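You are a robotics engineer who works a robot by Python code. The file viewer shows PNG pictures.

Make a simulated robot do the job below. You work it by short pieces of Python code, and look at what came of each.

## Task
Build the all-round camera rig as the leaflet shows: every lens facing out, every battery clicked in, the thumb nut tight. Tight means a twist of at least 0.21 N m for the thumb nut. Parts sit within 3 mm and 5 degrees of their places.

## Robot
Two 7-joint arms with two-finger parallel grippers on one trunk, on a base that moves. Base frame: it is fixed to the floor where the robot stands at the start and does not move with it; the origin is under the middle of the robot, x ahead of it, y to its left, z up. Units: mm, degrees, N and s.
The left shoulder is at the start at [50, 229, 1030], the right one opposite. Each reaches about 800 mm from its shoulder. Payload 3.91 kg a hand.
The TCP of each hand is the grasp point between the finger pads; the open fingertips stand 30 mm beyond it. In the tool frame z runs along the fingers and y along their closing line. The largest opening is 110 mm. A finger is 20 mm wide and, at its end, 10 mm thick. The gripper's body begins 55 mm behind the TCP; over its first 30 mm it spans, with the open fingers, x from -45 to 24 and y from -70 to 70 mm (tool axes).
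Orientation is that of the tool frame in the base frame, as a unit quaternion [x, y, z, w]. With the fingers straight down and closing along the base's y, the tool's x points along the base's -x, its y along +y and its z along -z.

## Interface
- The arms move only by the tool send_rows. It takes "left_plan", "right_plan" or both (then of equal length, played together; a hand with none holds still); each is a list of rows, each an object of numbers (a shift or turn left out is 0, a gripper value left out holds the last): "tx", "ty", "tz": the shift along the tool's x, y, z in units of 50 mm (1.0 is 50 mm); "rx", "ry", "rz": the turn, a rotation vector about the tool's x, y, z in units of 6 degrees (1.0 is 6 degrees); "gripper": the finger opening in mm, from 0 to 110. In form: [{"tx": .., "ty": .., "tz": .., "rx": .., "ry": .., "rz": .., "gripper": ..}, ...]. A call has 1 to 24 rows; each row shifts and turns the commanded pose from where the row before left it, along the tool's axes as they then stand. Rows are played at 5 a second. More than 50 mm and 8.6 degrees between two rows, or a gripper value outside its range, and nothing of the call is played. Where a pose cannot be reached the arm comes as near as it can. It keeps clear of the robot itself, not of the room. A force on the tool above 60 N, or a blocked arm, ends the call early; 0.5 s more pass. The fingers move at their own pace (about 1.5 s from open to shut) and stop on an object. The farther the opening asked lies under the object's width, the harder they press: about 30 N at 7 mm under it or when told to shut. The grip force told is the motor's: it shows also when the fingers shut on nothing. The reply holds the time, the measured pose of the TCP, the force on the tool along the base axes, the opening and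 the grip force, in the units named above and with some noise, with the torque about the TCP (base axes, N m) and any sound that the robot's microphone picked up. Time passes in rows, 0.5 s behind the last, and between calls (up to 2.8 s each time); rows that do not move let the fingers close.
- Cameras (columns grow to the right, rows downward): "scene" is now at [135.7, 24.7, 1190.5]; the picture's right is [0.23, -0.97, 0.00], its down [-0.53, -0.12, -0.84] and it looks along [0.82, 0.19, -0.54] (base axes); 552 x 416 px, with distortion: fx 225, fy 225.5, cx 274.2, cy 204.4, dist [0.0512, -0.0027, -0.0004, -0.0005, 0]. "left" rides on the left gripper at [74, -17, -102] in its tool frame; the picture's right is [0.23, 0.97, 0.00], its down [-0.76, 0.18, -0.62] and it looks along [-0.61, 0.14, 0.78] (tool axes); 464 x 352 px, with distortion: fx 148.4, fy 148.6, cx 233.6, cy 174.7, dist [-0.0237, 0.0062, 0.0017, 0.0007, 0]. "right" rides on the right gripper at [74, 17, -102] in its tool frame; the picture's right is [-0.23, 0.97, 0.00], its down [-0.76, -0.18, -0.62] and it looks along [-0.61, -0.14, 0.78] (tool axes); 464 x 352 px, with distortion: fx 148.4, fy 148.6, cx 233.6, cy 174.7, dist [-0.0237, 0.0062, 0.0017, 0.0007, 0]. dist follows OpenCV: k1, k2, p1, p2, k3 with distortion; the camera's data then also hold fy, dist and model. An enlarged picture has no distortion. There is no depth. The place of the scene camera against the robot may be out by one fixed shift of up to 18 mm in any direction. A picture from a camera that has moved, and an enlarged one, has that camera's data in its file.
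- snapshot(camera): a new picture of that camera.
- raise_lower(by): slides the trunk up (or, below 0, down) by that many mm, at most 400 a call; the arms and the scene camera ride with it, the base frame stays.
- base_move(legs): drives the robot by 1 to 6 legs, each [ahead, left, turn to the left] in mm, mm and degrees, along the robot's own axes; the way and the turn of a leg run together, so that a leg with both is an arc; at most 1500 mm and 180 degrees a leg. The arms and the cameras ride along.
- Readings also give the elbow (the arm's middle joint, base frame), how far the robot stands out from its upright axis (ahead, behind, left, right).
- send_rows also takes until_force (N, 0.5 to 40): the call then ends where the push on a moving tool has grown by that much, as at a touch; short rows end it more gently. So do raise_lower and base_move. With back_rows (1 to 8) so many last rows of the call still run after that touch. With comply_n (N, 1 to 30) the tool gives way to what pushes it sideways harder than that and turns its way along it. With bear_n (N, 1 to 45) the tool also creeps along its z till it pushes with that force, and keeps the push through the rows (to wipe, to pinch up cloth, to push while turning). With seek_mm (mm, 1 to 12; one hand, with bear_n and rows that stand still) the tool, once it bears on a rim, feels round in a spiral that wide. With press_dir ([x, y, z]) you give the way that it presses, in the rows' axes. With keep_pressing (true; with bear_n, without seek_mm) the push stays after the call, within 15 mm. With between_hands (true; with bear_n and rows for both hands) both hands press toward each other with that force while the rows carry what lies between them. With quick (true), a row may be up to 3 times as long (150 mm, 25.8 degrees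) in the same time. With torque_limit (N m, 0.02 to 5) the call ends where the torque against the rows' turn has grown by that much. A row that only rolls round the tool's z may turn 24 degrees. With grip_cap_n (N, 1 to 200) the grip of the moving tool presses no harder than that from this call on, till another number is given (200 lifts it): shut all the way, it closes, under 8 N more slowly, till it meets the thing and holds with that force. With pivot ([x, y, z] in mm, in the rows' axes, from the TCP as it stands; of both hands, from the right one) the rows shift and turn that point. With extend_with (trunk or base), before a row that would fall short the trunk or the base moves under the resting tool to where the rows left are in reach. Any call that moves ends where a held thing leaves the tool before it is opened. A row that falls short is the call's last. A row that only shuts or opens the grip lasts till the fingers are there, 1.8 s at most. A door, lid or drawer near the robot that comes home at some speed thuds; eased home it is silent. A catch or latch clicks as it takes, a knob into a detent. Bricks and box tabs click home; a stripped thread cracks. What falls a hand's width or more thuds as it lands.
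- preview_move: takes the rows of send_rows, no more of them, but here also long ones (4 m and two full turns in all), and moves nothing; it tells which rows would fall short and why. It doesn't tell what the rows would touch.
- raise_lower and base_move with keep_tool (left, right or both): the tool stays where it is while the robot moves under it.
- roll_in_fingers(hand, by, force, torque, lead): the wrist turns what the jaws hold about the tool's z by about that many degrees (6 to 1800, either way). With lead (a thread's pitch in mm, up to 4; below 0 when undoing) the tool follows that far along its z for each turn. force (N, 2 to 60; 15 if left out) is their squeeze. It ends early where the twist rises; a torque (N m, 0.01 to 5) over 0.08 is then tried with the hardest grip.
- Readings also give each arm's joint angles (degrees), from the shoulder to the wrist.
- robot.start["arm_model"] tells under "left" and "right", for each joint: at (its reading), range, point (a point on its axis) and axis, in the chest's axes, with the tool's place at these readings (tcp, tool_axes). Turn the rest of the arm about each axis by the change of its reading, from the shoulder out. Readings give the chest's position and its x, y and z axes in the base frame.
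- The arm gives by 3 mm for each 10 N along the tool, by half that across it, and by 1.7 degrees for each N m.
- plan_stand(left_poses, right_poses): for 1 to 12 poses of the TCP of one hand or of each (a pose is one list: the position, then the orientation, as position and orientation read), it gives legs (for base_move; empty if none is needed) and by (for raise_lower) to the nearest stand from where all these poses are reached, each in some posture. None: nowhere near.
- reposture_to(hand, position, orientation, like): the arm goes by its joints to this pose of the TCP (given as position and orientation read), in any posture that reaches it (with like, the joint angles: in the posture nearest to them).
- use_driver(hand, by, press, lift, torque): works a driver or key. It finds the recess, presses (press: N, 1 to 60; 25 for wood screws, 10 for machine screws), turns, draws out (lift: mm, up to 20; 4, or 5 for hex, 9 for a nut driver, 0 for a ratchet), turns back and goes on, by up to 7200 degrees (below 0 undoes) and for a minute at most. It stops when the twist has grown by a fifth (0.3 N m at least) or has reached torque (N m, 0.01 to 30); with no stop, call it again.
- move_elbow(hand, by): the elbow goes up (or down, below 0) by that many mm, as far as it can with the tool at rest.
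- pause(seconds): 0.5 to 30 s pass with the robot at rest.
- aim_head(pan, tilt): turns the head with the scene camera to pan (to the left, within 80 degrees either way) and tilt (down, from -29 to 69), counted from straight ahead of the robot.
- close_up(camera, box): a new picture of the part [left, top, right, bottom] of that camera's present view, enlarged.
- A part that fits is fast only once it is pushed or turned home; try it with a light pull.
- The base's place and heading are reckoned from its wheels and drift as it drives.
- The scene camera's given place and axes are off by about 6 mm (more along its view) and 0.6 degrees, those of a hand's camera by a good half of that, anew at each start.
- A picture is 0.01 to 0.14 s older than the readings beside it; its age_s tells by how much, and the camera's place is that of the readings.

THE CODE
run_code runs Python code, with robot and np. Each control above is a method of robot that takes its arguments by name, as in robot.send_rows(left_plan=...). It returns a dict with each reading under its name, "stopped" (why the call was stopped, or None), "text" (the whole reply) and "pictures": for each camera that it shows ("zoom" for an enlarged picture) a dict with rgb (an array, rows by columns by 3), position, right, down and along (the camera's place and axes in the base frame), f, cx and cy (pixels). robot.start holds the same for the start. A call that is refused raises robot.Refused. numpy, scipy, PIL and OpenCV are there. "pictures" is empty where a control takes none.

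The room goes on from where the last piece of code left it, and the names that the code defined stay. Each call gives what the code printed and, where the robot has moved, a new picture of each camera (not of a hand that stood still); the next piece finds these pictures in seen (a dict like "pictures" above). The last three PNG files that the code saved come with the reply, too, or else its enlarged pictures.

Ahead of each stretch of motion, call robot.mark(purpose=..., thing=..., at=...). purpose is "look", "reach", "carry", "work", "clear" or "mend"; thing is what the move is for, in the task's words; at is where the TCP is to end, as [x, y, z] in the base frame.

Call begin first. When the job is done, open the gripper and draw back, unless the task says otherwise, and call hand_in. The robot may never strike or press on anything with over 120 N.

Request:
begin()

```text
The code runs in /workdir/runs/start0.
t: 0.0
left_position: [318.5, 268.5, 1142.3]
left_orientation: [0.0, 1.0, 0.0, 0.0]
left_wrist_force: [-0.2, 0.5, 0.2]
left_ft_torque: [0.03, 0.01, -0.01]
left_opening: 110.1
left_finger_force: 0.1
left_joint angles: [-8.2, 131.8, 45.2, 104.5, -39.7, 104.1, -138.3]
left_elbow: [96.2, 450.9, 1242.9]
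right_position: [348.4, -52.1, 1141.2]
right_orientation: [0.001, 1.0, 0.0, 0.0]
right_wrist_force: [0.6, 0.4, 0.0]
right_ft_torque: [-0.02, -0.01, -0.03]
right_opening: 110.2
right_finger_force: 0.0
right_joint angles: [122.0, 19.7, -72.4, 90.1, -56.4, 115.2, -96.9]
right_elbow: [299.4, -311.8, 1193.2]
trunk travel left (down, up): [-250.0, 253.0]
robot x, y, heading: [1.2, 1.3, -0.1]
stands out: [394.0, 295.0, 525.0, 382.0]
chest position: [-0.1, 0.5, 1030.0]
chest axes: [[1.0, 0.0, 0.0], [0.0, 1.0, 0.0], [0.0, 0.0, 1.0]]
head pan, tilt: [13.1, 32.9]
at 0 s; pictures: scene, right, left
```

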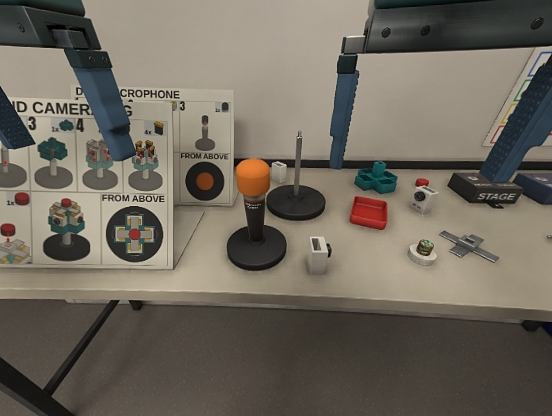

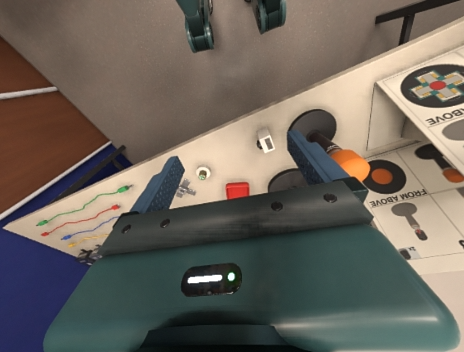

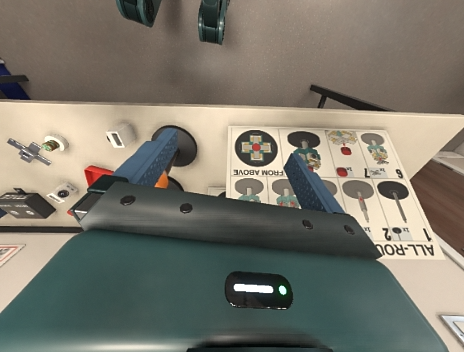

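```python
from PIL import Image
import cv2, json
print(robot.start.keys())
print({k:v for k,v in robot.start.items() if k not in('pictures','text')})
for k,p in robot.start['pictures'].items():
    print(k,{a:b for a,b in p.items() if a!='rgb'})
def save(p,name):
    Image.fromarray(np.asarray(p['rgb']).astype(np.uint8)).save(name)
r=robot.close_up(camera='scene',box=[0,90,190,280])
print(r['text']); print({a:b for a,b in r['pictures']['zoom'].items() if a!='rgb'}, r['pictures']['zoom']['rgb'].shape)
save(r['pictures']['zoom'],'a.png')
r=robot.close_up(camera='scene',box=[220,120,400,290]); save(r['pictures']['zoom'],'b.png')
r=robot.close_up(camera='scene',box=[372,130,552,290]); save(r['pictures']['zoom'],'c.png')
```

```text
dict_keys(['stopped', 'text', 't', 'left_position', 'left_orientation', 'left_wrist_force', 'left_ft_torque', 'left_opening', 'left_finger_force', 'left_joint angles', 'left_elbow', 'right_position', 'right_orientation', 'right_wrist_force', 'right_ft_torque', 'right_opening', 'right_finger_force', 'right_joint angles', 'right_elbow', 'trunk travel left (down, up)', 'robot x, y, heading', 'stands out', 'chest position', 'chest axes', 'head pan, tilt', 'pictures', 'arm_model'])
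{'stopped': None, 't': 0.0, 'left_position': [318.5, 268.5, 1142.3], 'left_orientation': [0.0, 1.0, 0.0, 0.0], 'left_wrist_force': [-0.2, 0.5, 0.2], 'left_ft_torque': [0.03, 0.01, -0.01], 'left_opening': 110.1, 'left_finger_force': 0.1, 'left_joint angles': [-8.2, 131.8, 45.2, 104.5, -39.7, 104.1, -138.3], 'left_elbow': [96.2, 450.9, 1242.9], 'right_position': [348.4, -52.1, 1141.2], 'right_orientation': [0.001, 1.0, 0.0, 0.0], 'right_wrist_force': [0.6, 0.4, 0.0], 'right_ft_torque': [-0.02, -0.01, -0.03], 'right_opening': 110.2, 'right_finger_force': 0.0, 'right_joint angles': [122.0, 19.7, -72.4, 90.1, -56.4, 115.2, -96.9], 'right_elbow': [299.4, -311.8, 1193.2], 'trunk travel left (down, up)': [-250.0, 253.0], 'robot x, y, heading': [1.2, 1.3, -0.1], 'stands out': [394.0, 295.0, 525.0, 382.0], 'chest position': [-0.1, 0.5, 1030.0], 'chest axes': [[1.0, 0.0, 0.0], [0.0, 1.0, 0.0], [0.0, 0.0, 1.0]], 'head pan, tilt': [13.1, 32.9], 'arm_model': {'left': {'at': [-8.15, 131.83, 45.19, 104.55, -39.71, 104.11, -138.32], 'range': [[-66.0, 170.0], [-23.0, 147.0], [-147.0, 147.0], [2.0, 144.0], [-164.0, 164.0], [-115.0, 115.0], [-172.0, 172.0]], 'point': [[50.0, 164.6, 0.0], [50.0, 229.0, 0.0], [58.8, 298.3, 61.4], [94.8, 450.5, 213.1], [170.0, 400.6, 251.5], [317.7, 269.0, 301.2], [317.7, 269.0, 246.2]], 'axis': [[0.0, -1.0, 0.0], [0.9899, 0.0, -0.1418], [-0.0946, -0.7451, -0.6602], [0.6278, 0.4701, -0.6204], [-0.7241, 0.6451, -0.2439], [0.6654, 0.7465, -0.001], [0.0006, 0.0008, 1.0]], 'slides': [False, False, False, False, False, False, False], 'tcp': [317.6, 268.9, 111.2], 'tool_axes': [[-1.0, 0.0005, 0.0006], [0.0005, 1.0, -0.0008], [-0.0006, -0.0008, -1.0]]}, 'right': {'at': [122.01, 19.69, -72.36, 90.15, -56.43, 115.16, -96.89], 'range': [[-66.0, 170.0], [-23.0, 147.0], [-147.0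, 147.0], [2.0, 144.0], [-164.0, 164.0], [-115.0, 115.0], [-172.0, 172.0]], 'point': [[50.0, -164.6, 0.0], [50.0, -229.0, 0.0], [124.2, -260.3, 46.4], [299.7, -315.5, 163.3], [326.2, -236.0, 214.2], [348.5, -52.8, 301.1], [348.5, -52.7, 246.1]], 'axis': [[0.0, -1.0, 0.0], [0.5301, 0.0, -0.8479], [0.7983, -0.3369, 0.4991], [-0.5918, -0.2854, 0.7539], [0.1095, 0.8981, 0.4259], [-0.9927, 0.121, 0.0001], [0.0, 0.0008, -1.0]], 'slides': [False, False, False, False, False, False, False], 'tcp': [348.5, -52.6, 111.1], 'tool_axes': [[-1.0, 0.001, 0.0], [0.001, 1.0, 0.0008], [0.0, 0.0008, -1.0]]}}}
scene {'position': array([ 135.7,   24.7, 1190.5]), 'right': array([ 0.226 , -0.9741,  0.    ]), 'down': array([-0.5287, -0.1227, -0.8399]), 'along': array([ 0.8182,  0.1898, -0.5427]), 'f': 225.0, 'cx': 274.2, 'cy': 204.4, 'fy': 225.5, 'dist': array([ 0.0512, -0.0027, -0.0004, -0.0005,  0.    ]), 'model': 'radial', 'age_s': 0.03}
right {'position': array([ 274.7,  -35.5, 1243.3]), 'right': array([ 2.277e-01,  9.737e-01, -4.000e-04]), 'down': array([ 0.7611, -0.1777,  0.6238]), 'along': array([ 0.6074, -0.1423, -0.7816]), 'f': 148.4, 'cx': 233.6, 'cy': 174.7, 'fy': 148.6, 'dist': array([-0.0237,  0.0062,  0.0017,  0.0007,  0.    ]), 'model': 'radial', 'age_s': 0.021}
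left {'position': array([ 243.5,  252. , 1242.6]), 'right': array([-0.2263,  0.9741, -0.0011]), 'down': array([0.7614, 0.1776, 0.6235]), 'along': array([ 0.6075,  0.1402, -0.7818]), 'f': 148.4, 'cx': 233.6, 'cy': 174.7, 'fy': 148.6, 'dist': array([-0.0237,  0.0062,  0.0017,  0.0007,  0.    ]), 'model': 'radial', 'age_s': 0.036}
2.24 times; it has an f, cx and cy of its own
{'position': array([ 135.7,   24.7, 1190.5]), 'right': array([ 0.226 , -0.9741,  0.    ]), 'down': array([-0.5287, -0.1227, -0.8399]), 'along': array([ 0.8182,  0.1898, -0.5427]), 'f': 503.5, 'cx': 606.5, 'cy': 250.3, 'age_s': 0.03} (417, 552, 3)
at 0 s; pictures: a.png, b.png, c.png
```

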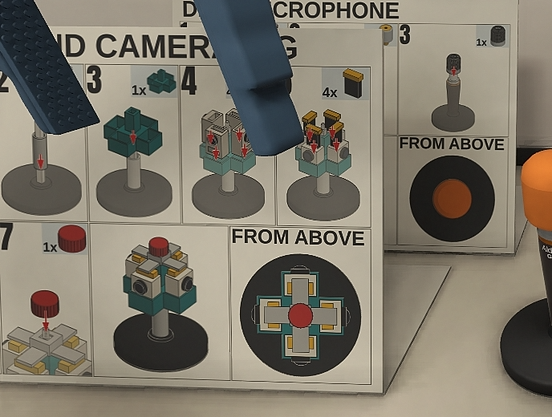

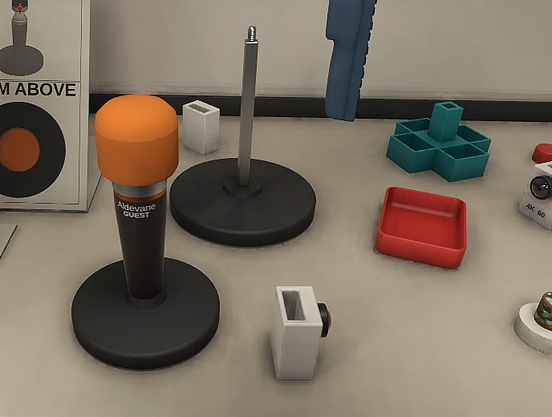

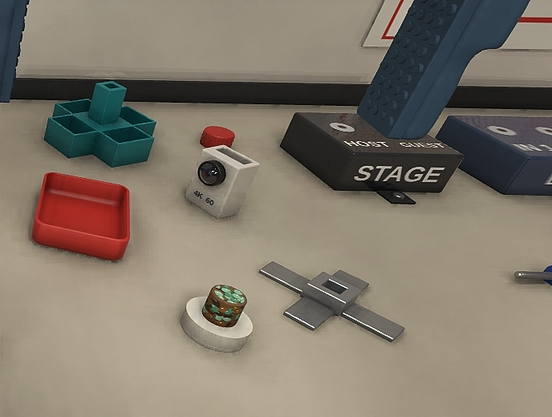

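```python
r=robot.close_up(camera='left',box=[220,115,450,275]); im=Image.fromarray(r['pictures']['zoom']['rgb']).rotate(180); im.save('a.png')
r=robot.close_up(camera='left',box=[0,100,200,250]); im=Image.fromarray(r['pictures']['zoom']['rgb']).rotate(180); im.save('b.png')
r=robot.close_up(camera='right',box=[0,130,200,280]); im=Image.fromarray(r['pictures']['zoom']['rgb']).rotate(180); im.save('c.png')
```

```text
at 0 s; pictures: a.png, b.png, c.png
```

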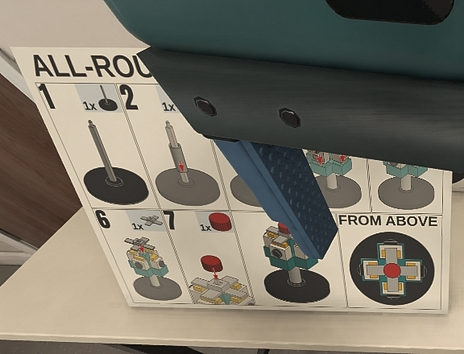

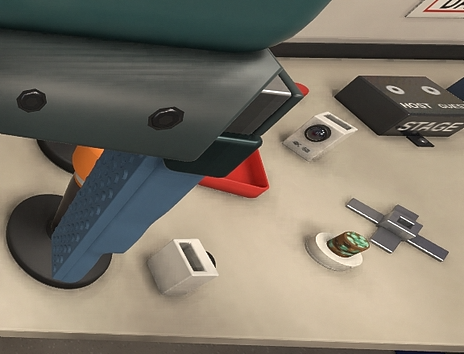

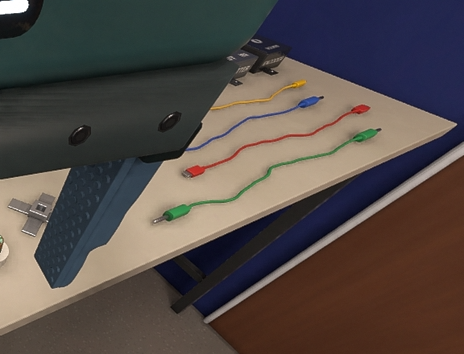

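```python
robot.mark(purpose='look',thing='leaflet',at=[318.5,268.5,1142.3])
r=robot.aim_head(pan=42,tilt=30)
print(r['text'])
```

```text
t: 1.3
left_position: [318.5, 268.4, 1142.3]
left_orientation: [0.0, 1.0, 0.0, 0.0]
left_wrist_force: [-1.0, -0.4, 0.0]
left_ft_torque: [0.02, 0.01, 0.04]
left_opening: 110.1
left_finger_force: 0.0
left_joint angles: [-8.2, 131.8, 45.2, 104.5, -39.7, 104.1, -138.3]
left_elbow: [97.4, 447.4, 1241.8]
right_position: [348.5, -52.1, 1141.2]
right_orientation: [0.001, 1.0, 0.0, 0.0]
right_wrist_force: [0.1, -0.4, 0.7]
right_ft_torque: [-0.01, -0.02, 0.01]
right_opening: 110.2
right_finger_force: 0.1
right_joint angles: [122.0, 19.7, -72.4, 90.1, -56.4, 115.2, -96.9]
right_elbow: [299.7, -316.8, 1195.6]
trunk travel left (down, up): [-250.0, 253.0]
robot x, y, heading: [1.2, 1.3, -0.1]
stands out: [394.0, 295.0, 525.0, 382.0]
chest position: [-0.1, 0.5, 1030.0]
chest axes: [[1.0, 0.0, 0.0], [0.0, 1.0, 0.0], [0.0, 0.0, 1.0]]
head pan, tilt: [41.9, 30.0]
at 1 s; pictures: scene
```

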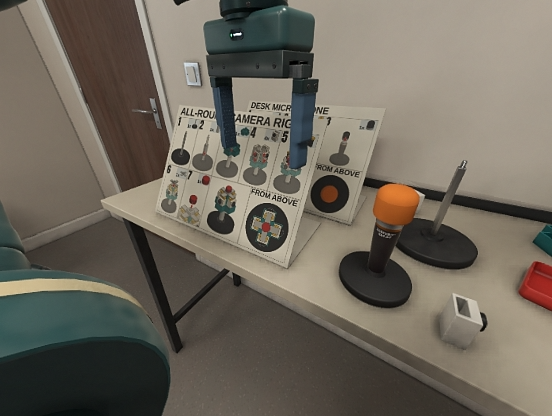

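```python
S1=seen['scene']
r=robot.close_up(camera='scene',box=[160,105,250,175]); save(r['pictures']['zoom'],'a.png')
r=robot.close_up(camera='scene',box=[150,160,250,240]); save(r['pictures']['zoom'],'b.png')
r=robot.close_up(camera='scene',box=[230,120,330,200]); save(r['pictures']['zoom'],'c.png')
```

```text
at 1 s; pictures: a.png, b.png, c.png
```

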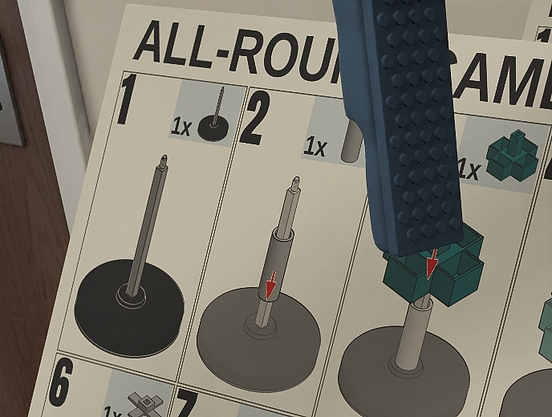

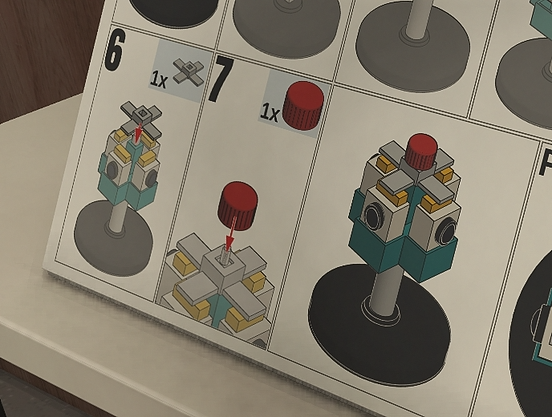

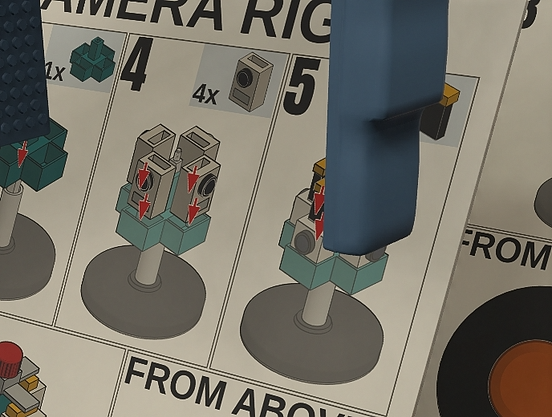

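```python
r=robot.close_up(camera='scene',box=[205,175,315,265]); save(r['pictures']['zoom'],'a.png')
r=robot.close_up(camera='scene',box=[380,150,510,280]); save(r['pictures']['zoom'],'b.png')
r=robot.close_up(camera='scene',box=[420,240,552,360]); save(r['pictures']['zoom'],'c.png')
```

```text
at 1 s; pictures: a.png, b.png, c.png
```

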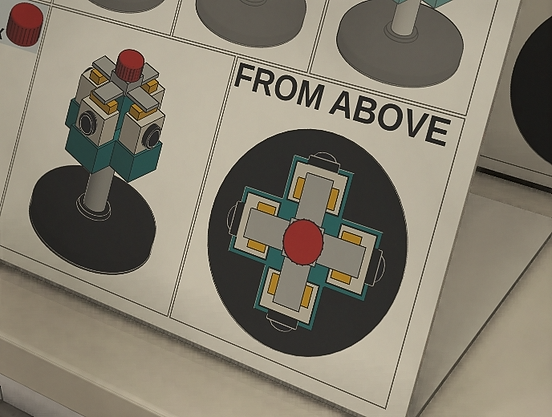

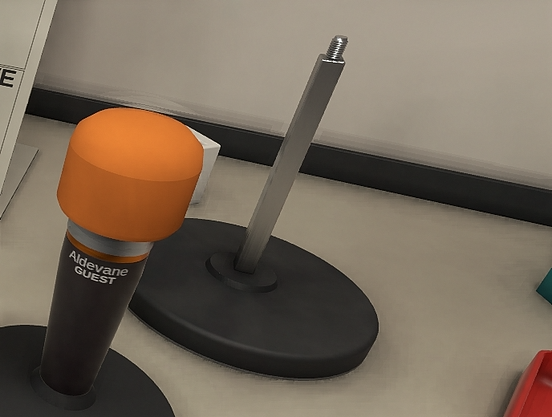

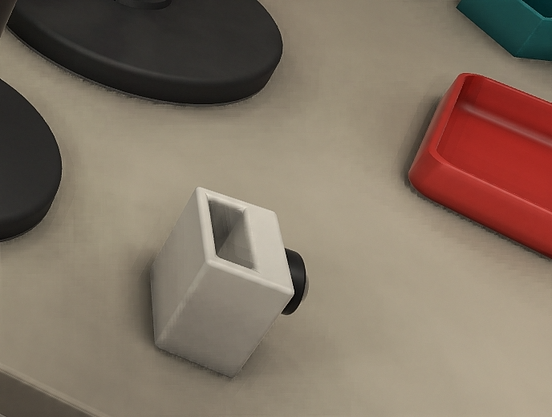

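```python
robot.mark(purpose='look',thing='parts of the camera rig',at=[348.5,-52.1,1141.2])
r=robot.aim_head(pan=-30,tilt=32)
```

```text
at 3 s; pictures: scene
```

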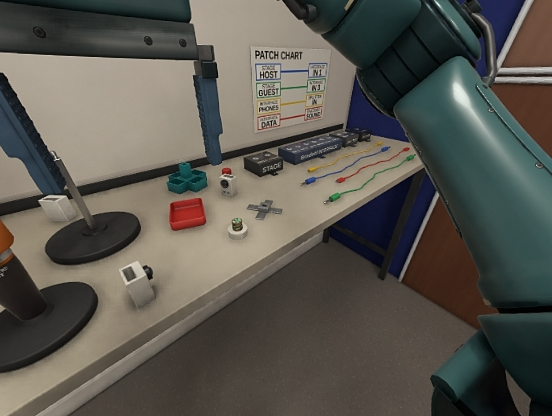

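```python
S2=seen['scene']
r=robot.close_up(camera='scene',box=[150,140,290,250]); save(r['pictures']['zoom'],'a.png')
r=robot.close_up(camera='scene',box=[270,110,430,220]); save(r['pictures']['zoom'],'b.png')
r=robot.close_up(camera='scene',box=[0,140,180,330]); save(r['pictures']['zoom'],'c.png')
```

```text
at 3 s; pictures: a.png, b.png, c.png
```

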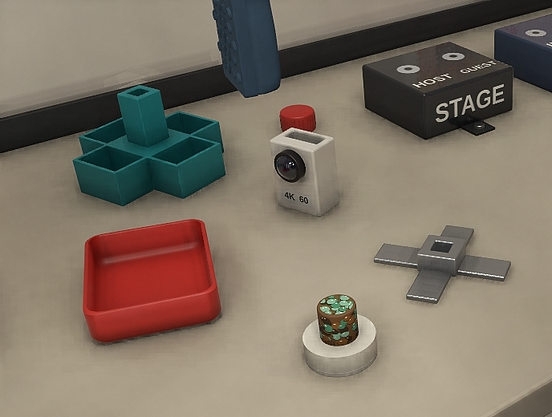

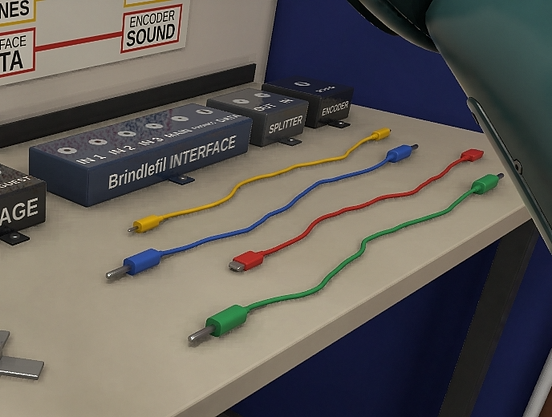

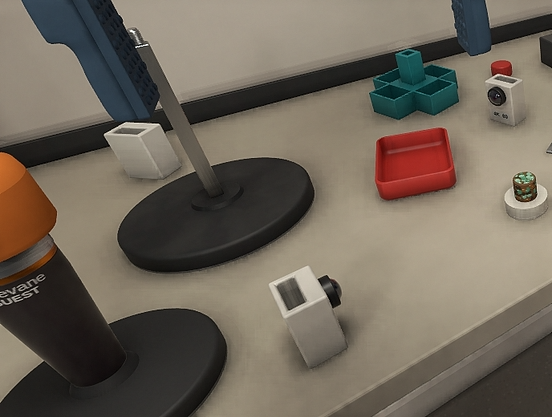

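```python
robot.mark(purpose='look',thing='sleeve, batteries and fourth camera',at=[348.5,-52.1,1141.2])
r=robot.aim_head(pan=-80,tilt=22)
save(robot.snapshot(camera='scene')['pictures']['scene'],'a.png')
r=robot.aim_head(pan=80,tilt=22)
```

```text
at 8 s; pictures: scene, a.png
```

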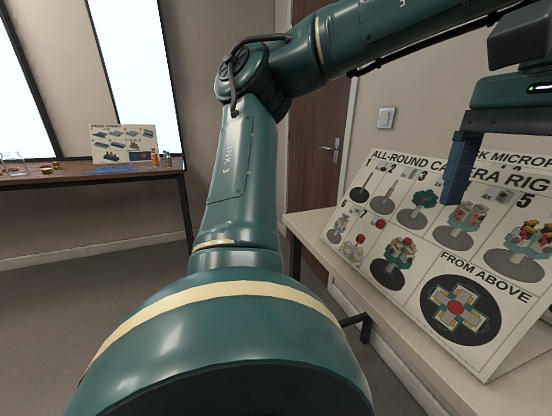

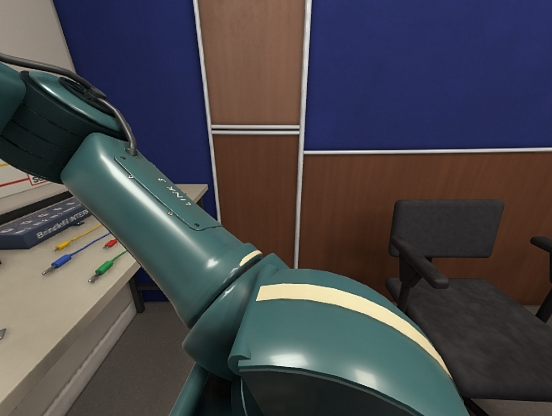

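```python
S3=seen['scene']
print({a:b for a,b in S3.items() if a!='rgb'})
r=robot.close_up(camera='scene',box=[0,130,92,199]); save(r['pictures']['zoom'],'a.png')
r=robot.close_up(camera='scene',box=[85,115,185,190]); save(r['pictures']['zoom'],'b.png')
r=robot.close_up(camera='scene',box=[420,170,552,290]); save(r['pictures']['zoom'],'c.png')
```

```text
{'position': array([  49.2,  113.2, 1211.8]), 'right': array([ 0.985 , -0.1728,  0.    ]), 'down': array([-0.0648, -0.3694, -0.927 ]), 'along': array([ 0.1602,  0.9131, -0.375 ]), 'f': 225.0, 'cx': 274.2, 'cy': 204.4, 'fy': 225.5, 'dist': array([ 0.0512, -0.0027, -0.0004, -0.0005,  0.    ]), 'model': 'radial', 'age_s': 0.026}
at 8 s; pictures: a.png, b.png, c.png
```

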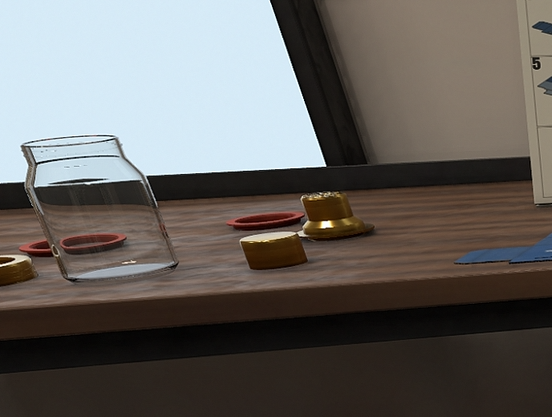

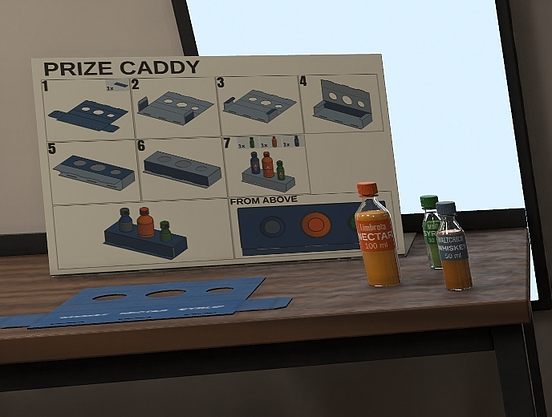

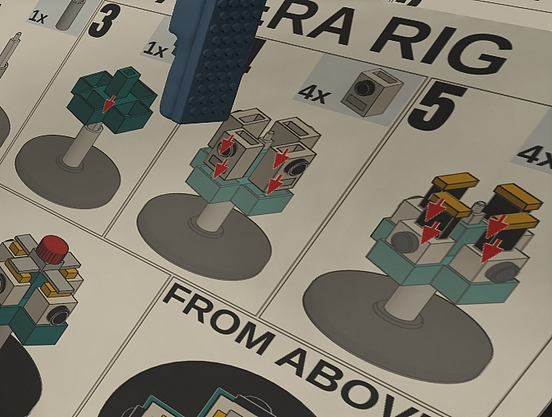

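```python
r=robot.close_up(camera='left',box=[150,130,260,213]); Image.fromarray(r['pictures']['zoom']['rgb']).rotate(180).save('a.png')
r=robot.close_up(camera='right',box=[270,90,464,260]); Image.fromarray(r['pictures']['zoom']['rgb']).rotate(180).save('b.png')
r=robot.close_up(camera='left',box=[340,100,464,270]); Image.fromarray(r['pictures']['zoom']['rgb']).rotate(180).save('c.png')
def ray(p,u,v):
    fx=p['f']; fy=p.get('fy',fx)
    if p.get('dist') is not None:
        K=np.array([[fx,0,p['cx']],[0,fy,p['cy']],[0,0,1.]])
        x,y=cv2.undistortPoints(np.array([[[u,v]]],float),K,np.array(p['dist'],float)).ravel()
    else:
        x=(u-p['cx'])/fx; y=(v-p['cy'])/fy
    d=np.array(p['right'])*x+np.array(p['down'])*y+np.array(p['along'])
    return np.array(p['position'],float), d/np.linalg.norm(d)
def onz(p,u,v,z):
    o,d=ray(p,u,v); return o+d*(z-o[2])/d[2]
def tri(obs):
    A=np.zeros((3,3));b=np.zeros(3);R=[]
    for p,u,v in obs:
        o,d=ray(p,u,v); M=np.eye(3)-np.outer(d,d); A+=M; b+=M@o; R.append((o,M))
    X=np.linalg.solve(A,b)
    return X,[round(float(np.linalg.norm(M@(X-o))),1) for o,M in R]
def proj(p,X):
    X=np.atleast_2d(np.array(X,float))-np.array(p['position'])
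    x=X@np.array(p['right']);y=X@np.array(p['down']);z=X@np.array(p['along'])
    x=x/z;y=y/z
    if p.get('dist') is not None:
        k1,k2,p1,p2,k3=p['dist']; r2=x*x+y*y; rad=1+k1*r2+k2*r2*r2+k3*r2**3
        x,y=x*rad+2*p1*x*y+p2*(r2+2*x*x), y*rad+p1*(r2+2*y*y)+2*p2*x*y
    return np.c_[p['f']*x+p['cx'],p.get('fy',p['f'])*y+p['cy']]
P0=robot.start['pictures']
print(tri([(P0['scene'],425,246),(P0['left'],49,146),(P0['right'],203,176)]))
print(tri([(P0['scene'],467,244),(P0['left'],33,149),(P0['right'],186,186)]))
print(tri([(P0['scene'],316,243),(P0['left'],116,139),(P0['right'],269,145)]))
```

```text
(array([ 536.10571709, -194.60990746,  880.41620104]), [8.6, 5.6, 3.3])
(array([ 582.56053844, -283.90060145,  857.65917799]), [2.5, 1.2, 3.6])
(array([455.94038946,  13.44803641, 912.04712695]), [8.3, 4.1, 5.2])
at 8 s; pictures: a.png, b.png, c.png
```

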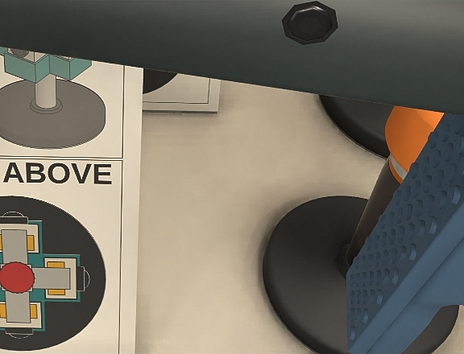

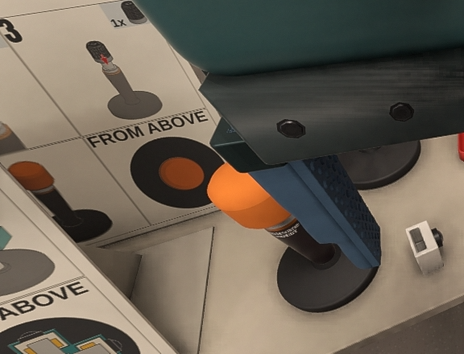

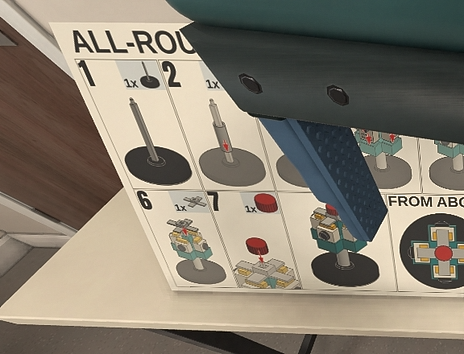

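```python
Z=852
for n,(p,u,v) in dict(edgeL=(P0['scene'],0,292),edgeM=(P0['scene'],276,300),edgeR=(P0['scene'],551,313),back=(P0['scene'],400,168),leafBR=(P0['scene'],173,268),leafBL=(S1,156,212),post=(P0['scene'],296,203),mic=(P0['scene'],256,250),cradle=(P0['scene'],376,186),tray=(P0['scene'],369,218),cam3=(P0['scene'],422,209),cam2=(P0['scene'],279,180),cam1=(P0['scene'],318,268),cornerL=(S1,101,201),cornerR=(S2,423,164)).items():
    print(n,onz(p,u,v,Z).round(0))
print('leaf top',tri([(S1,177,106),(P0['left'],444,259),(S3,371,149)]))
print('leaf top R',tri([(P0['scene'],171,101),(S1,316,119)]))
for z in (750,850,900): print(z,onz(S3,184,170,z).round(),onz(S3,0,181,z).round())
print(onz(S3,194,250,0))
```

```text
edgeL [283. 526. 852.]
edgeM [362.  74. 852.]
edgeR [ 444. -338.  852.]
back [ 984. -246.  852.]
leafBR [385. 281. 852.]
leafBL [299. 695. 852.]
post [667.  85. 852.]
mic [465. 141. 852.]
cradle [ 821. -144.  852.]
tray [ 639. -103.  852.]
cam3 [ 712. -242.  852.]
cam2 [795. 161. 852.]
cam1 [446.  10. 852.]
cornerL [219. 880. 852.]
cornerR [ 562. -969.  852.]
leaf top (array([ 465.38269612,  766.85192684, 1108.61438663]), [4.5, 2.6, 2.9])
leaf top R (array([ 790.88208003,  495.49647313, 1071.22813657]), [5.6, 5.6])
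750 [-385. 2152.  750.] [-1508.  1971.   750.]
850 [-291. 1710.  850.] [-1171.  1569.   850.]
900 [-244. 1490.  900.] [-1002.  1368.   900.]
[-384.66675413 2057.67666241    0.        ]
at 8 s; pictures: none, as the robot has not moved
```

```python
robot.mark(purpose='look',thing='sleeve, batteries and fourth camera',at=[-330,330,1142])
r=robot.base_move(legs=[[-80,0,90]])
print(r['text'])
```

```text
t: 11.8
left_position: [-324.5, 263.1, 1141.2]
left_orientation: [0.712, -0.702, 0.001, 0.0]
left_wrist_force: [-0.4, -0.6, -0.2]
left_ft_torque: [-0.02, -0.02, 0.01]
left_opening: 110.1
left_finger_force: 0.1
left_joint angles: [-8.1, 131.8, 45.2, 104.6, -39.7, 104.1, -138.3]
left_elbow: [-503.8, 37.9, 1243.2]
right_position: [-4.5, 298.5, 1141.6]
right_orientation: [0.712, -0.702, 0.0, 0.0]
right_wrist_force: [0.5, 0.3, -0.1]
right_ft_torque: [-0.01, 0.0, -0.01]
right_opening: 110.2
right_finger_force: 0.1
right_joint angles: [122.0, 19.7, -72.4, 90.1, -56.4, 115.2, -96.9]
right_elbow: [263.3, 250.8, 1194.9]
trunk travel left (down, up): [-250.0, 253.0]
robot x, y, heading: [-54.8, -50.2, 90.8]
stands out: [394.0, 295.0, 525.0, 382.0]
chest position: [-51.6, -49.7, 1029.6]
chest axes: [[-0.0156, 0.9999, -0.0003], [-0.9999, -0.0156, 0.0001], [0.0001, 0.0003, 1.0]]
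head pan, tilt: [80.1, 22.0]
at 12 s; pictures: scene, right, left
```

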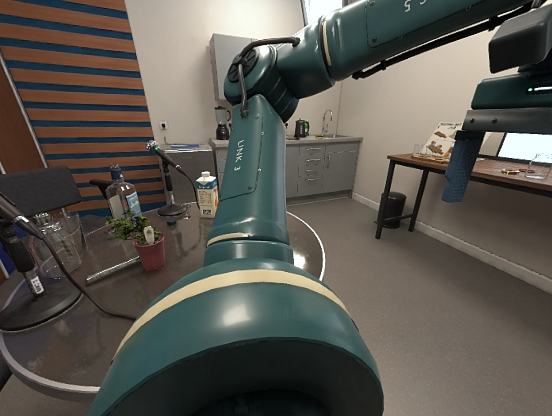

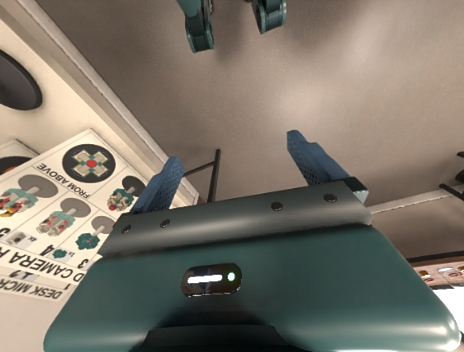

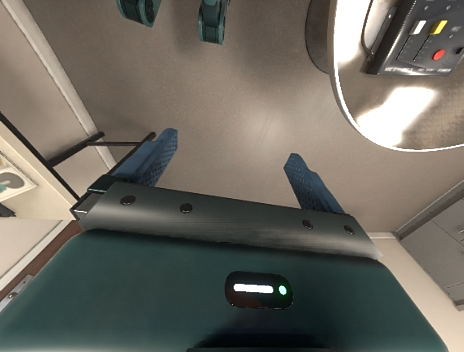

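```python
S4=seen['scene']; L4=seen['left']
r=robot.close_up(camera='scene',box=[0,170,220,340]); save(r['pictures']['zoom'],'a.png')
r=robot.close_up(camera='scene',box=[140,95,370,215]); save(r['pictures']['zoom'],'b.png')
r=robot.close_up(camera='scene',box=[380,110,552,210]); save(r['pictures']['zoom'],'c.png')
```

```text
at 12 s; pictures: a.png, b.png, c.png
```

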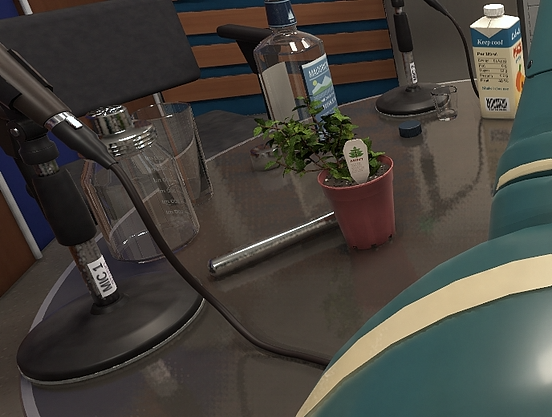

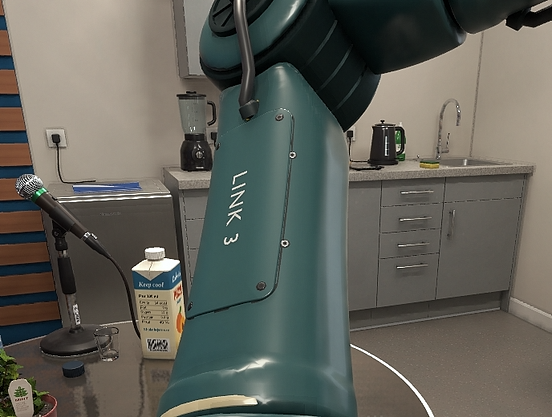

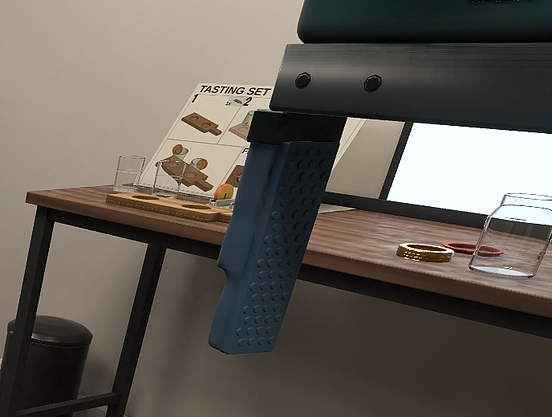

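```python
r=robot.close_up(camera='left',box=[0,140,110,240]); Image.fromarray(r['pictures']['zoom']['rgb']).rotate(180).save('a.png')
r=robot.close_up(camera='left',box=[300,0,464,160]); Image.fromarray(r['pictures']['zoom']['rgb']).rotate(180).save('b.png')
r=robot.close_up(camera='right',box=[0,40,160,300]); Image.fromarray(r['pictures']['zoom']['rgb']).rotate(180).save('c.png')
```

```text
at 12 s; pictures: a.png, b.png, c.png
```

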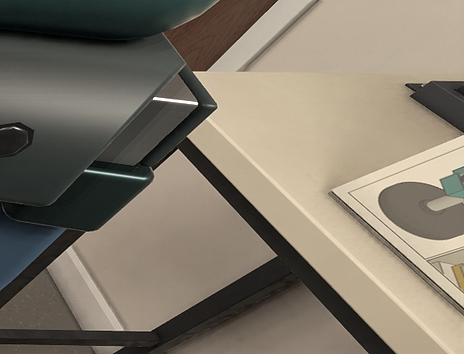

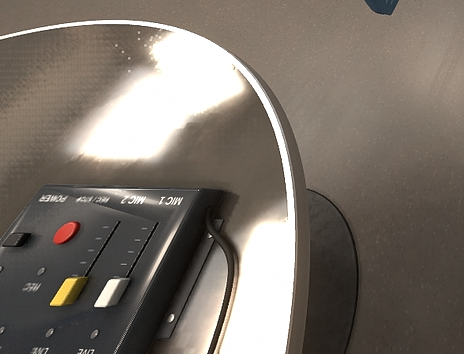

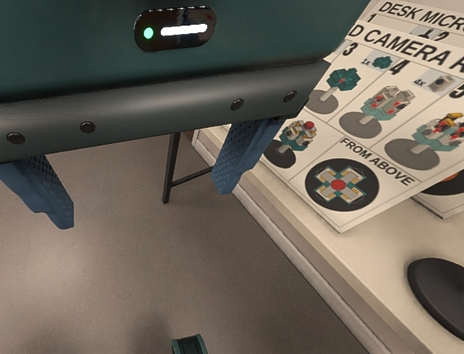

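```python
robot.mark(purpose='look',thing='sleeve, batteries and fourth camera',at=[-4.5,298.5,1141.6])
r=robot.aim_head(pan=-55,tilt=25)
print(onz(L4,5,215,852))
```

```text
[543.14920272 952.88212347 852.        ]
at 14 s; pictures: scene
```

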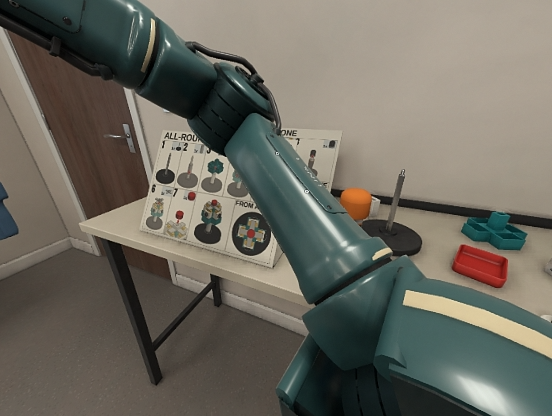

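```python
S5=seen['scene']
r=robot.close_up(camera='left',box=[0,180,50,240]); z=r['pictures']['zoom']; Image.fromarray(z['rgb']).rotate(180).save('a.png')
print({a:b for a,b in z.items() if a!='rgb'})
r=robot.close_up(camera='left',box=[0,140,110,240]); z=r['pictures']['zoom']
for u,v in [(407,85),(330,192),(200,72),(463,83),(463,135)]:
    print(onz(z,463-u,353-v,852).round())
r=robot.close_up(camera='scene',box=[330,160,552,310]); save(r['pictures']['zoom'],'b.png')
r=robot.close_up(camera='scene',box=[70,120,290,280]); save(r['pictures']['zoom'],'c.png')
```

```text
{'position': array([-307.7,  187.5, 1243.1]), 'right': array([-0.9702, -0.2424, -0.0012]), 'down': array([-0.1903,  0.7586,  0.6232]), 'along': array([-0.1501,  0.6049, -0.7821]), 'f': 854.9, 'cx': 1379.3, 'cy': -27.4, 'age_s': 0.047}
[502. 948. 852.]
[303. 711. 852.]
[261. 916. 852.]
[573. 971. 852.]
[501. 852. 852.]
at 14 s; pictures: a.png, b.png, c.png
```

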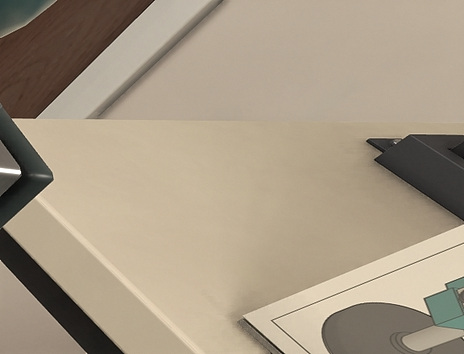

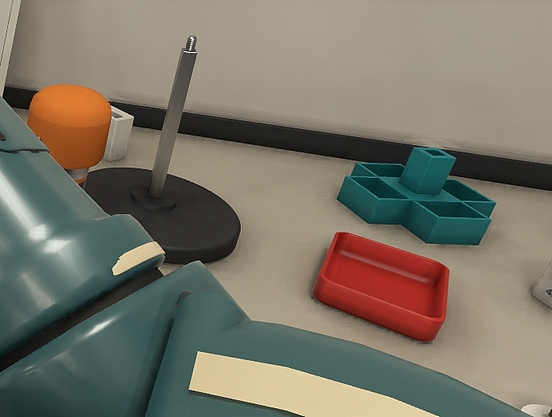

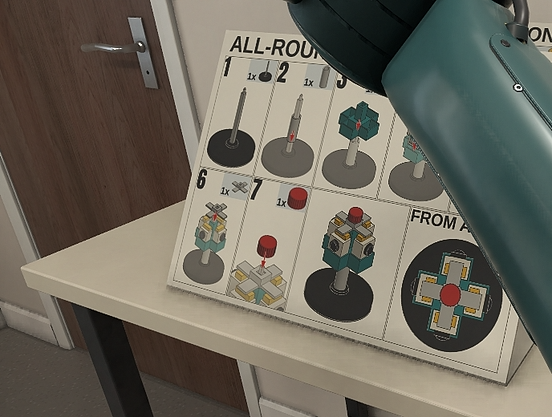

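```python
for u,v in [(200,49),(268,30)]: print('wheel',onz(P0['right'],u,v,60).round())
for u,v in [(211,43),(140,24)]: print('wheel',onz(P0['left'],u,v,60).round())
print('round table')
for u,v in [(325,260),(310,230),(290,213),(0,350),(60,385)]: print(onz(S4,u,v,740).round())
for u,v in [(331,40),(340,105),(365,137),(420,151),(460,148)]: print(onz(L4,u,v,740).round())
print('leg',onz(S5,156,383,0).round(),onz(S5,217,305,0).round(),'wallfoot',onz(S5,75,247,0).round(),onz(S5,0,278,0).round(),onz(S5,165,278,0).round())
print('corner',onz(S5,80,224,852).round(), tri([(S5,80,224),(S1,101,201)]))
print('2nd table legs',onz(S4,377,238,0).round(),onz(S4,411,231,0).round())
print('leaf2',onz(P0['scene'],233,207,852).round())
```

```text
wheel [ 183. -227.   60.]
wheel [193. 188.  60.]
wheel [203. 101.  60.]
wheel [ 210. -307.   60.]
round table
[-784.  273.  740.]
[-999.  288.  740.]
[-1189.   242.   740.]
[-607. -513.  740.]
[-508. -347.  740.]
[-538.   91.  740.]
[-664.  219.  740.]
[-825.  289.  740.]
[-1080.   283.   740.]
[-1213.   236.   740.]
leg [234. 860.   0.] [682. 964.   0.] wallfoot [ 395. 2463.    0.] [ -27. 2425.    0.] [ 624. 1463.    0.]
corner [195. 887. 852.] (array([ 281.88425742, 1358.73590259,  650.71241252]), [3.0, 3.0])
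2nd table legs [-2035.  1378.     0.] [-2120.  1827.     0.]
leaf2 [608. 249. 852.]
at 14 s; pictures: none, as the robot has not moved
```

```python
def leg(cur,tgt):
    th=np.radians(cur[2]); d=np.array(tgt[:2],float)-np.array(cur[:2],float)
    b=np.array([[np.cos(th),np.sin(th)],[-np.sin(th),np.cos(th)]])@d
    dt=(tgt[2]-cur[2]+180)%360-180; t=np.radians(dt)
    if abs(t)>1e-4:
        V=np.array([[np.sin(t),-(1-np.cos(t))],[1-np.cos(t),np.sin(t)]])/t
        b=np.linalg.solve(V,b)
    return [round(float(b[0]),1),round(float(b[1]),1),round(float(dt),1)]
cur=[-54.8,-50.2,90.8]
w=[cur,[-230,720,90.8],[-60,1200,-40]]
legs=[leg(w[i],w[i+1]) for i in range(2)]; print(legs)
robot.mark(purpose='look',thing='sleeve, batteries and fourth camera behind the leaflets',at=[240,940,1141])
r=robot.base_move(legs=legs)
print(r['stopped'],r['robot x, y, heading'])
r=robot.aim_head(pan=12,tilt=28)
```

```text
[[772.6, 164.4, 0.0], [451.3, 452.8, -130.8]]
None [-43.1, 1254.5, -42.9]
at 26 s; pictures: scene, right, left
```

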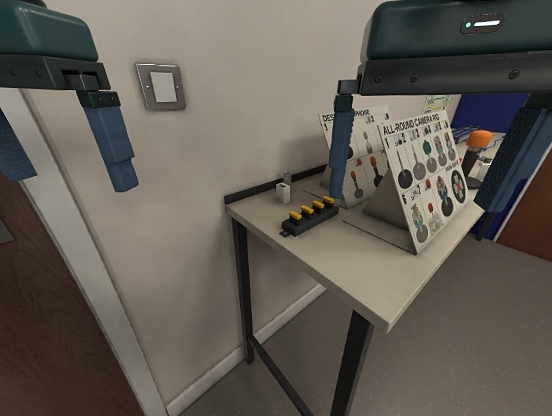

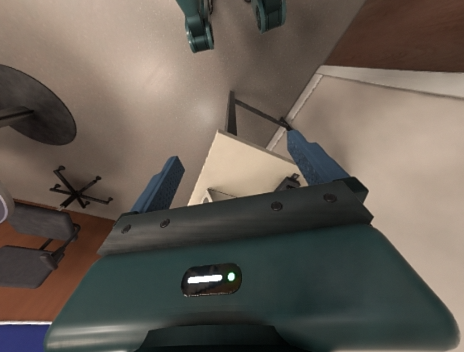

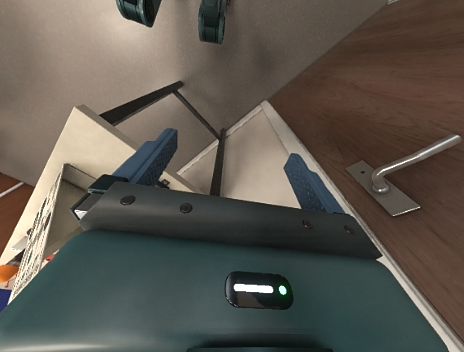

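```python
S6=seen['scene']; L6=seen['left']; R6=seen['right']
r=robot.close_up(camera='scene',box=[262,160,354,245]); Z6=r['pictures']['zoom']; save(Z6,'a.png')
r=robot.close_up(camera='scene',box=[215,100,445,290]); Z6b=r['pictures']['zoom']; save(Z6b,'b.png')
print(r['text'])
for n,(u,v) in dict(cam=(284,203),ch0=(292,237),ch1=(339,213),cornerF=(389,323),cornerB=(226,208),leafBL=(416,254),leaffoot=(343,221)).items(): print(n,onz(S6,u,v,852).round())
```

```text
2.23 times; it has an f, cx and cy of its own
cam [626. 808. 852.]
ch0 [458. 893. 852.]
ch1 [485. 699. 852.]
cornerF [186. 891. 852.]
cornerB [693. 985. 852.]
leafBL [260. 686. 852.]
leaffoot [446. 723. 852.]
at 26 s; pictures: a.png, b.png
```

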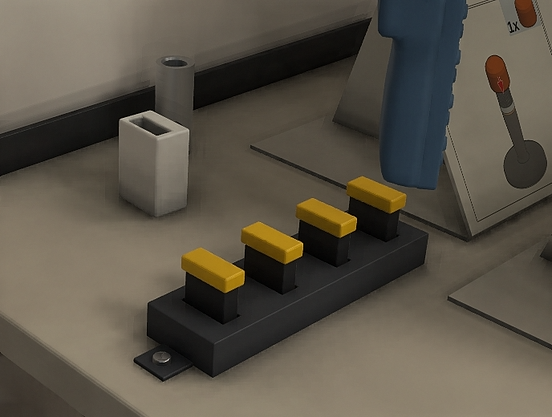

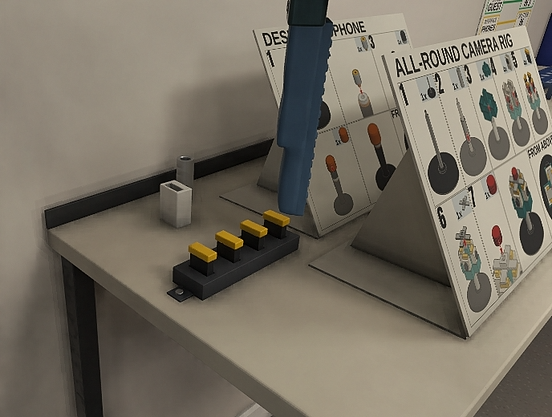

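```python
ZS={}
def zoom(cam,u,v,w,name=None,key=None):
    W,H=(552,416) if cam=='scene' else (464,352)
    h=w*H/W
    l=min(max(u-w/2,0),W-w); t=min(max(v-h/2,0),H-h)
    z=robot.close_up(camera=cam,box=[float(l),float(t),float(l+w),float(t+h)])['pictures']['zoom']
    if key: ZS[key]=z
    if name: save(z,name)
    return z
zoom('scene',389,323,92,'a.png','c_s'); zoom('left',80,108,78,'b.png','c_l'); zoom('right',220,132,78,'c.png','c_r')
```

```text
at 26 s; pictures: a.png, b.png, c.png
```

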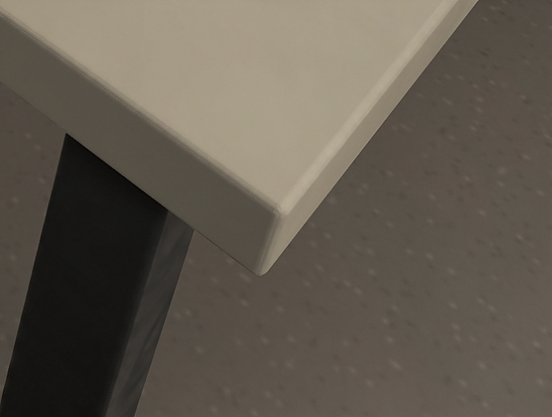

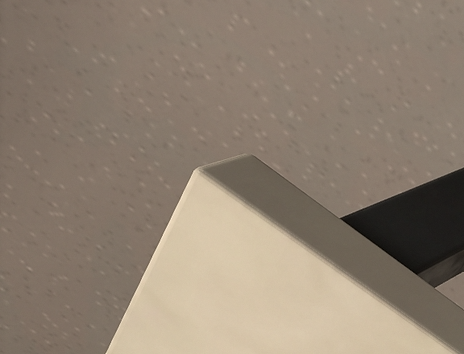

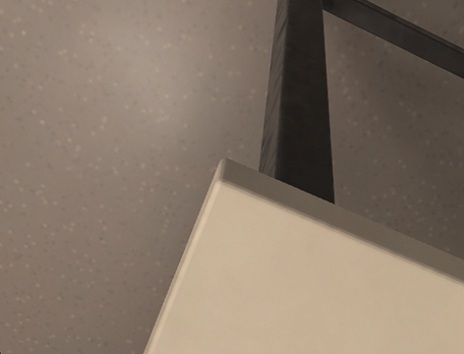

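```python
X,e=tri([(ZS['c_l'],198,171),(ZS['c_r'],219,180)]); print(X,e)
o,d=ray(ZS['c_s'],282,211); t=(X-o)@d; print('scene miss',X-(o+t*d))
X2,e=tri([(ZS['c_l'],250,155),(ZS['c_r'],224,159)]); print(X2,e)
o,d=ray(ZS['c_s'],261,275); t=(X2-o)@d; print('scene miss',X2-(o+t*d))
print(tri([(ZS['c_l'],198,171),(ZS['c_r'],219,180),(ZS['c_s'],282,211)]))
st=robot.pause(seconds=0.5) if False else None
print(Z6['position'],Z6['along'])
```

```text
[189.70352683 884.532301   855.67311343] [1.1, 1.1]
scene miss [ 4.28797328 -4.81444088  5.3074416 ]
[189.81966994 884.24388299 828.23296305] [0.6, 0.6]
scene miss [ 5.00435594 -5.09022863  5.33241699]
(array([188.61619204, 882.54416955, 848.78763015]), [4.2, 1.2, 4.6])
[  75.2 1176.4 1199.8] [ 0.7567 -0.4541 -0.4703]
at 26 s; pictures: none, as the robot has not moved
```

```python
zoom('scene',285,187,70,'a.png','cam4_s'); zoom('scene',311,216,92,'b.png','chg_s')
robot.mark(purpose='look',thing='floor room beside the table',at=[177,980,1141])
r=robot.aim_head(pan=0,tilt=69)
print(r['text'])
pv=robot.preview_move(left_plan=[{'tx':-2,'tz':1}])
print(pv)
```

```text
t: 27.5
left_position: [373.3, 1235.3, 1141.8]
left_orientation: [0.364, 0.931, 0.0, 0.0]
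left_wrist_force: [0.3, 0.3, 0.3]
left_ft_torque: [-0.01, -0.01, 0.0]
left_opening: 110.1
left_finger_force: 0.0
left_joint angles: [-8.2, 131.8, 45.2, 104.5, -39.7, 104.1, -138.3]
left_elbow: [332.0, 1519.2, 1244.7]
right_position: [177.3, 978.1, 1141.0]
right_orientation: [0.365, 0.931, 0.0, -0.001]
right_wrist_force: [0.1, 0.0, -0.5]
right_ft_torque: [0.03, -0.04, 0.0]
right_opening: 110.2
right_finger_force: 0.1
right_joint angles: [122.0, 19.7, -72.4, 90.1, -56.4, 115.2, -96.9]
right_elbow: [-38.1, 820.1, 1195.0]
trunk travel left (down, up): [-250.0, 253.0]
robot x, y, heading: [-43.0, 1254.5, -42.9]
stands out: [394.0, 295.0, 525.0, 382.0]
chest position: [-43.1, 1254.1, 1030.9]
chest axes: [[0.7336, -0.6796, 0.0], [0.6796, 0.7336, 0.0], [0.0, 0.0, 1.0]]
head pan, tilt: [0.0, 68.7]
{'stopped': None, 'text': 'every row is in reach', 'every row is in reach': '', 'pictures': {}}
at 28 s; pictures: scene, a.png, b.png
```

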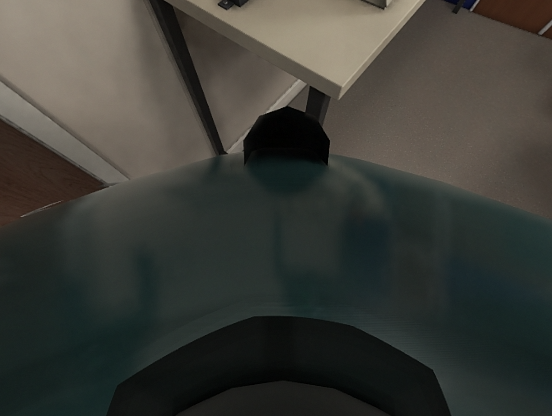

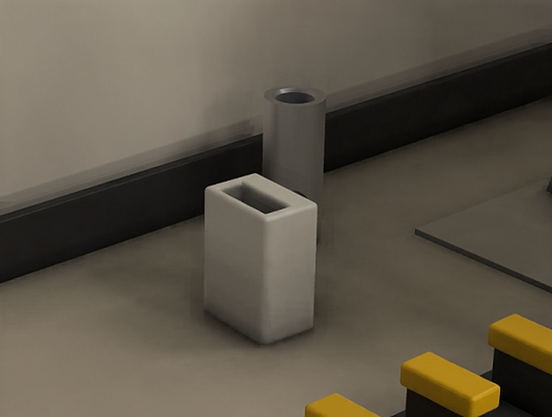

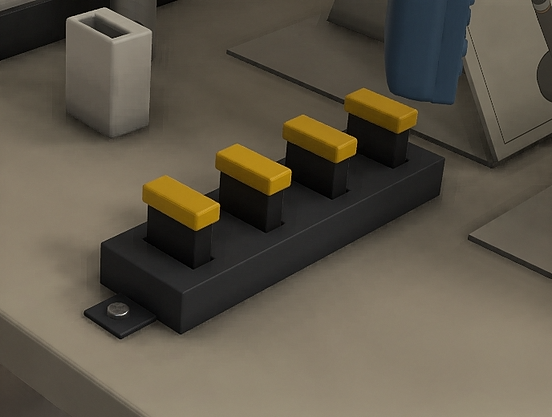

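```python
S7=seen['scene']
zoom('left',175,50,140,'a.png','w_l'); zoom('right',232,50,140,'b.png','w_r')
```

```text
at 28 s; pictures: a.png, b.png
```

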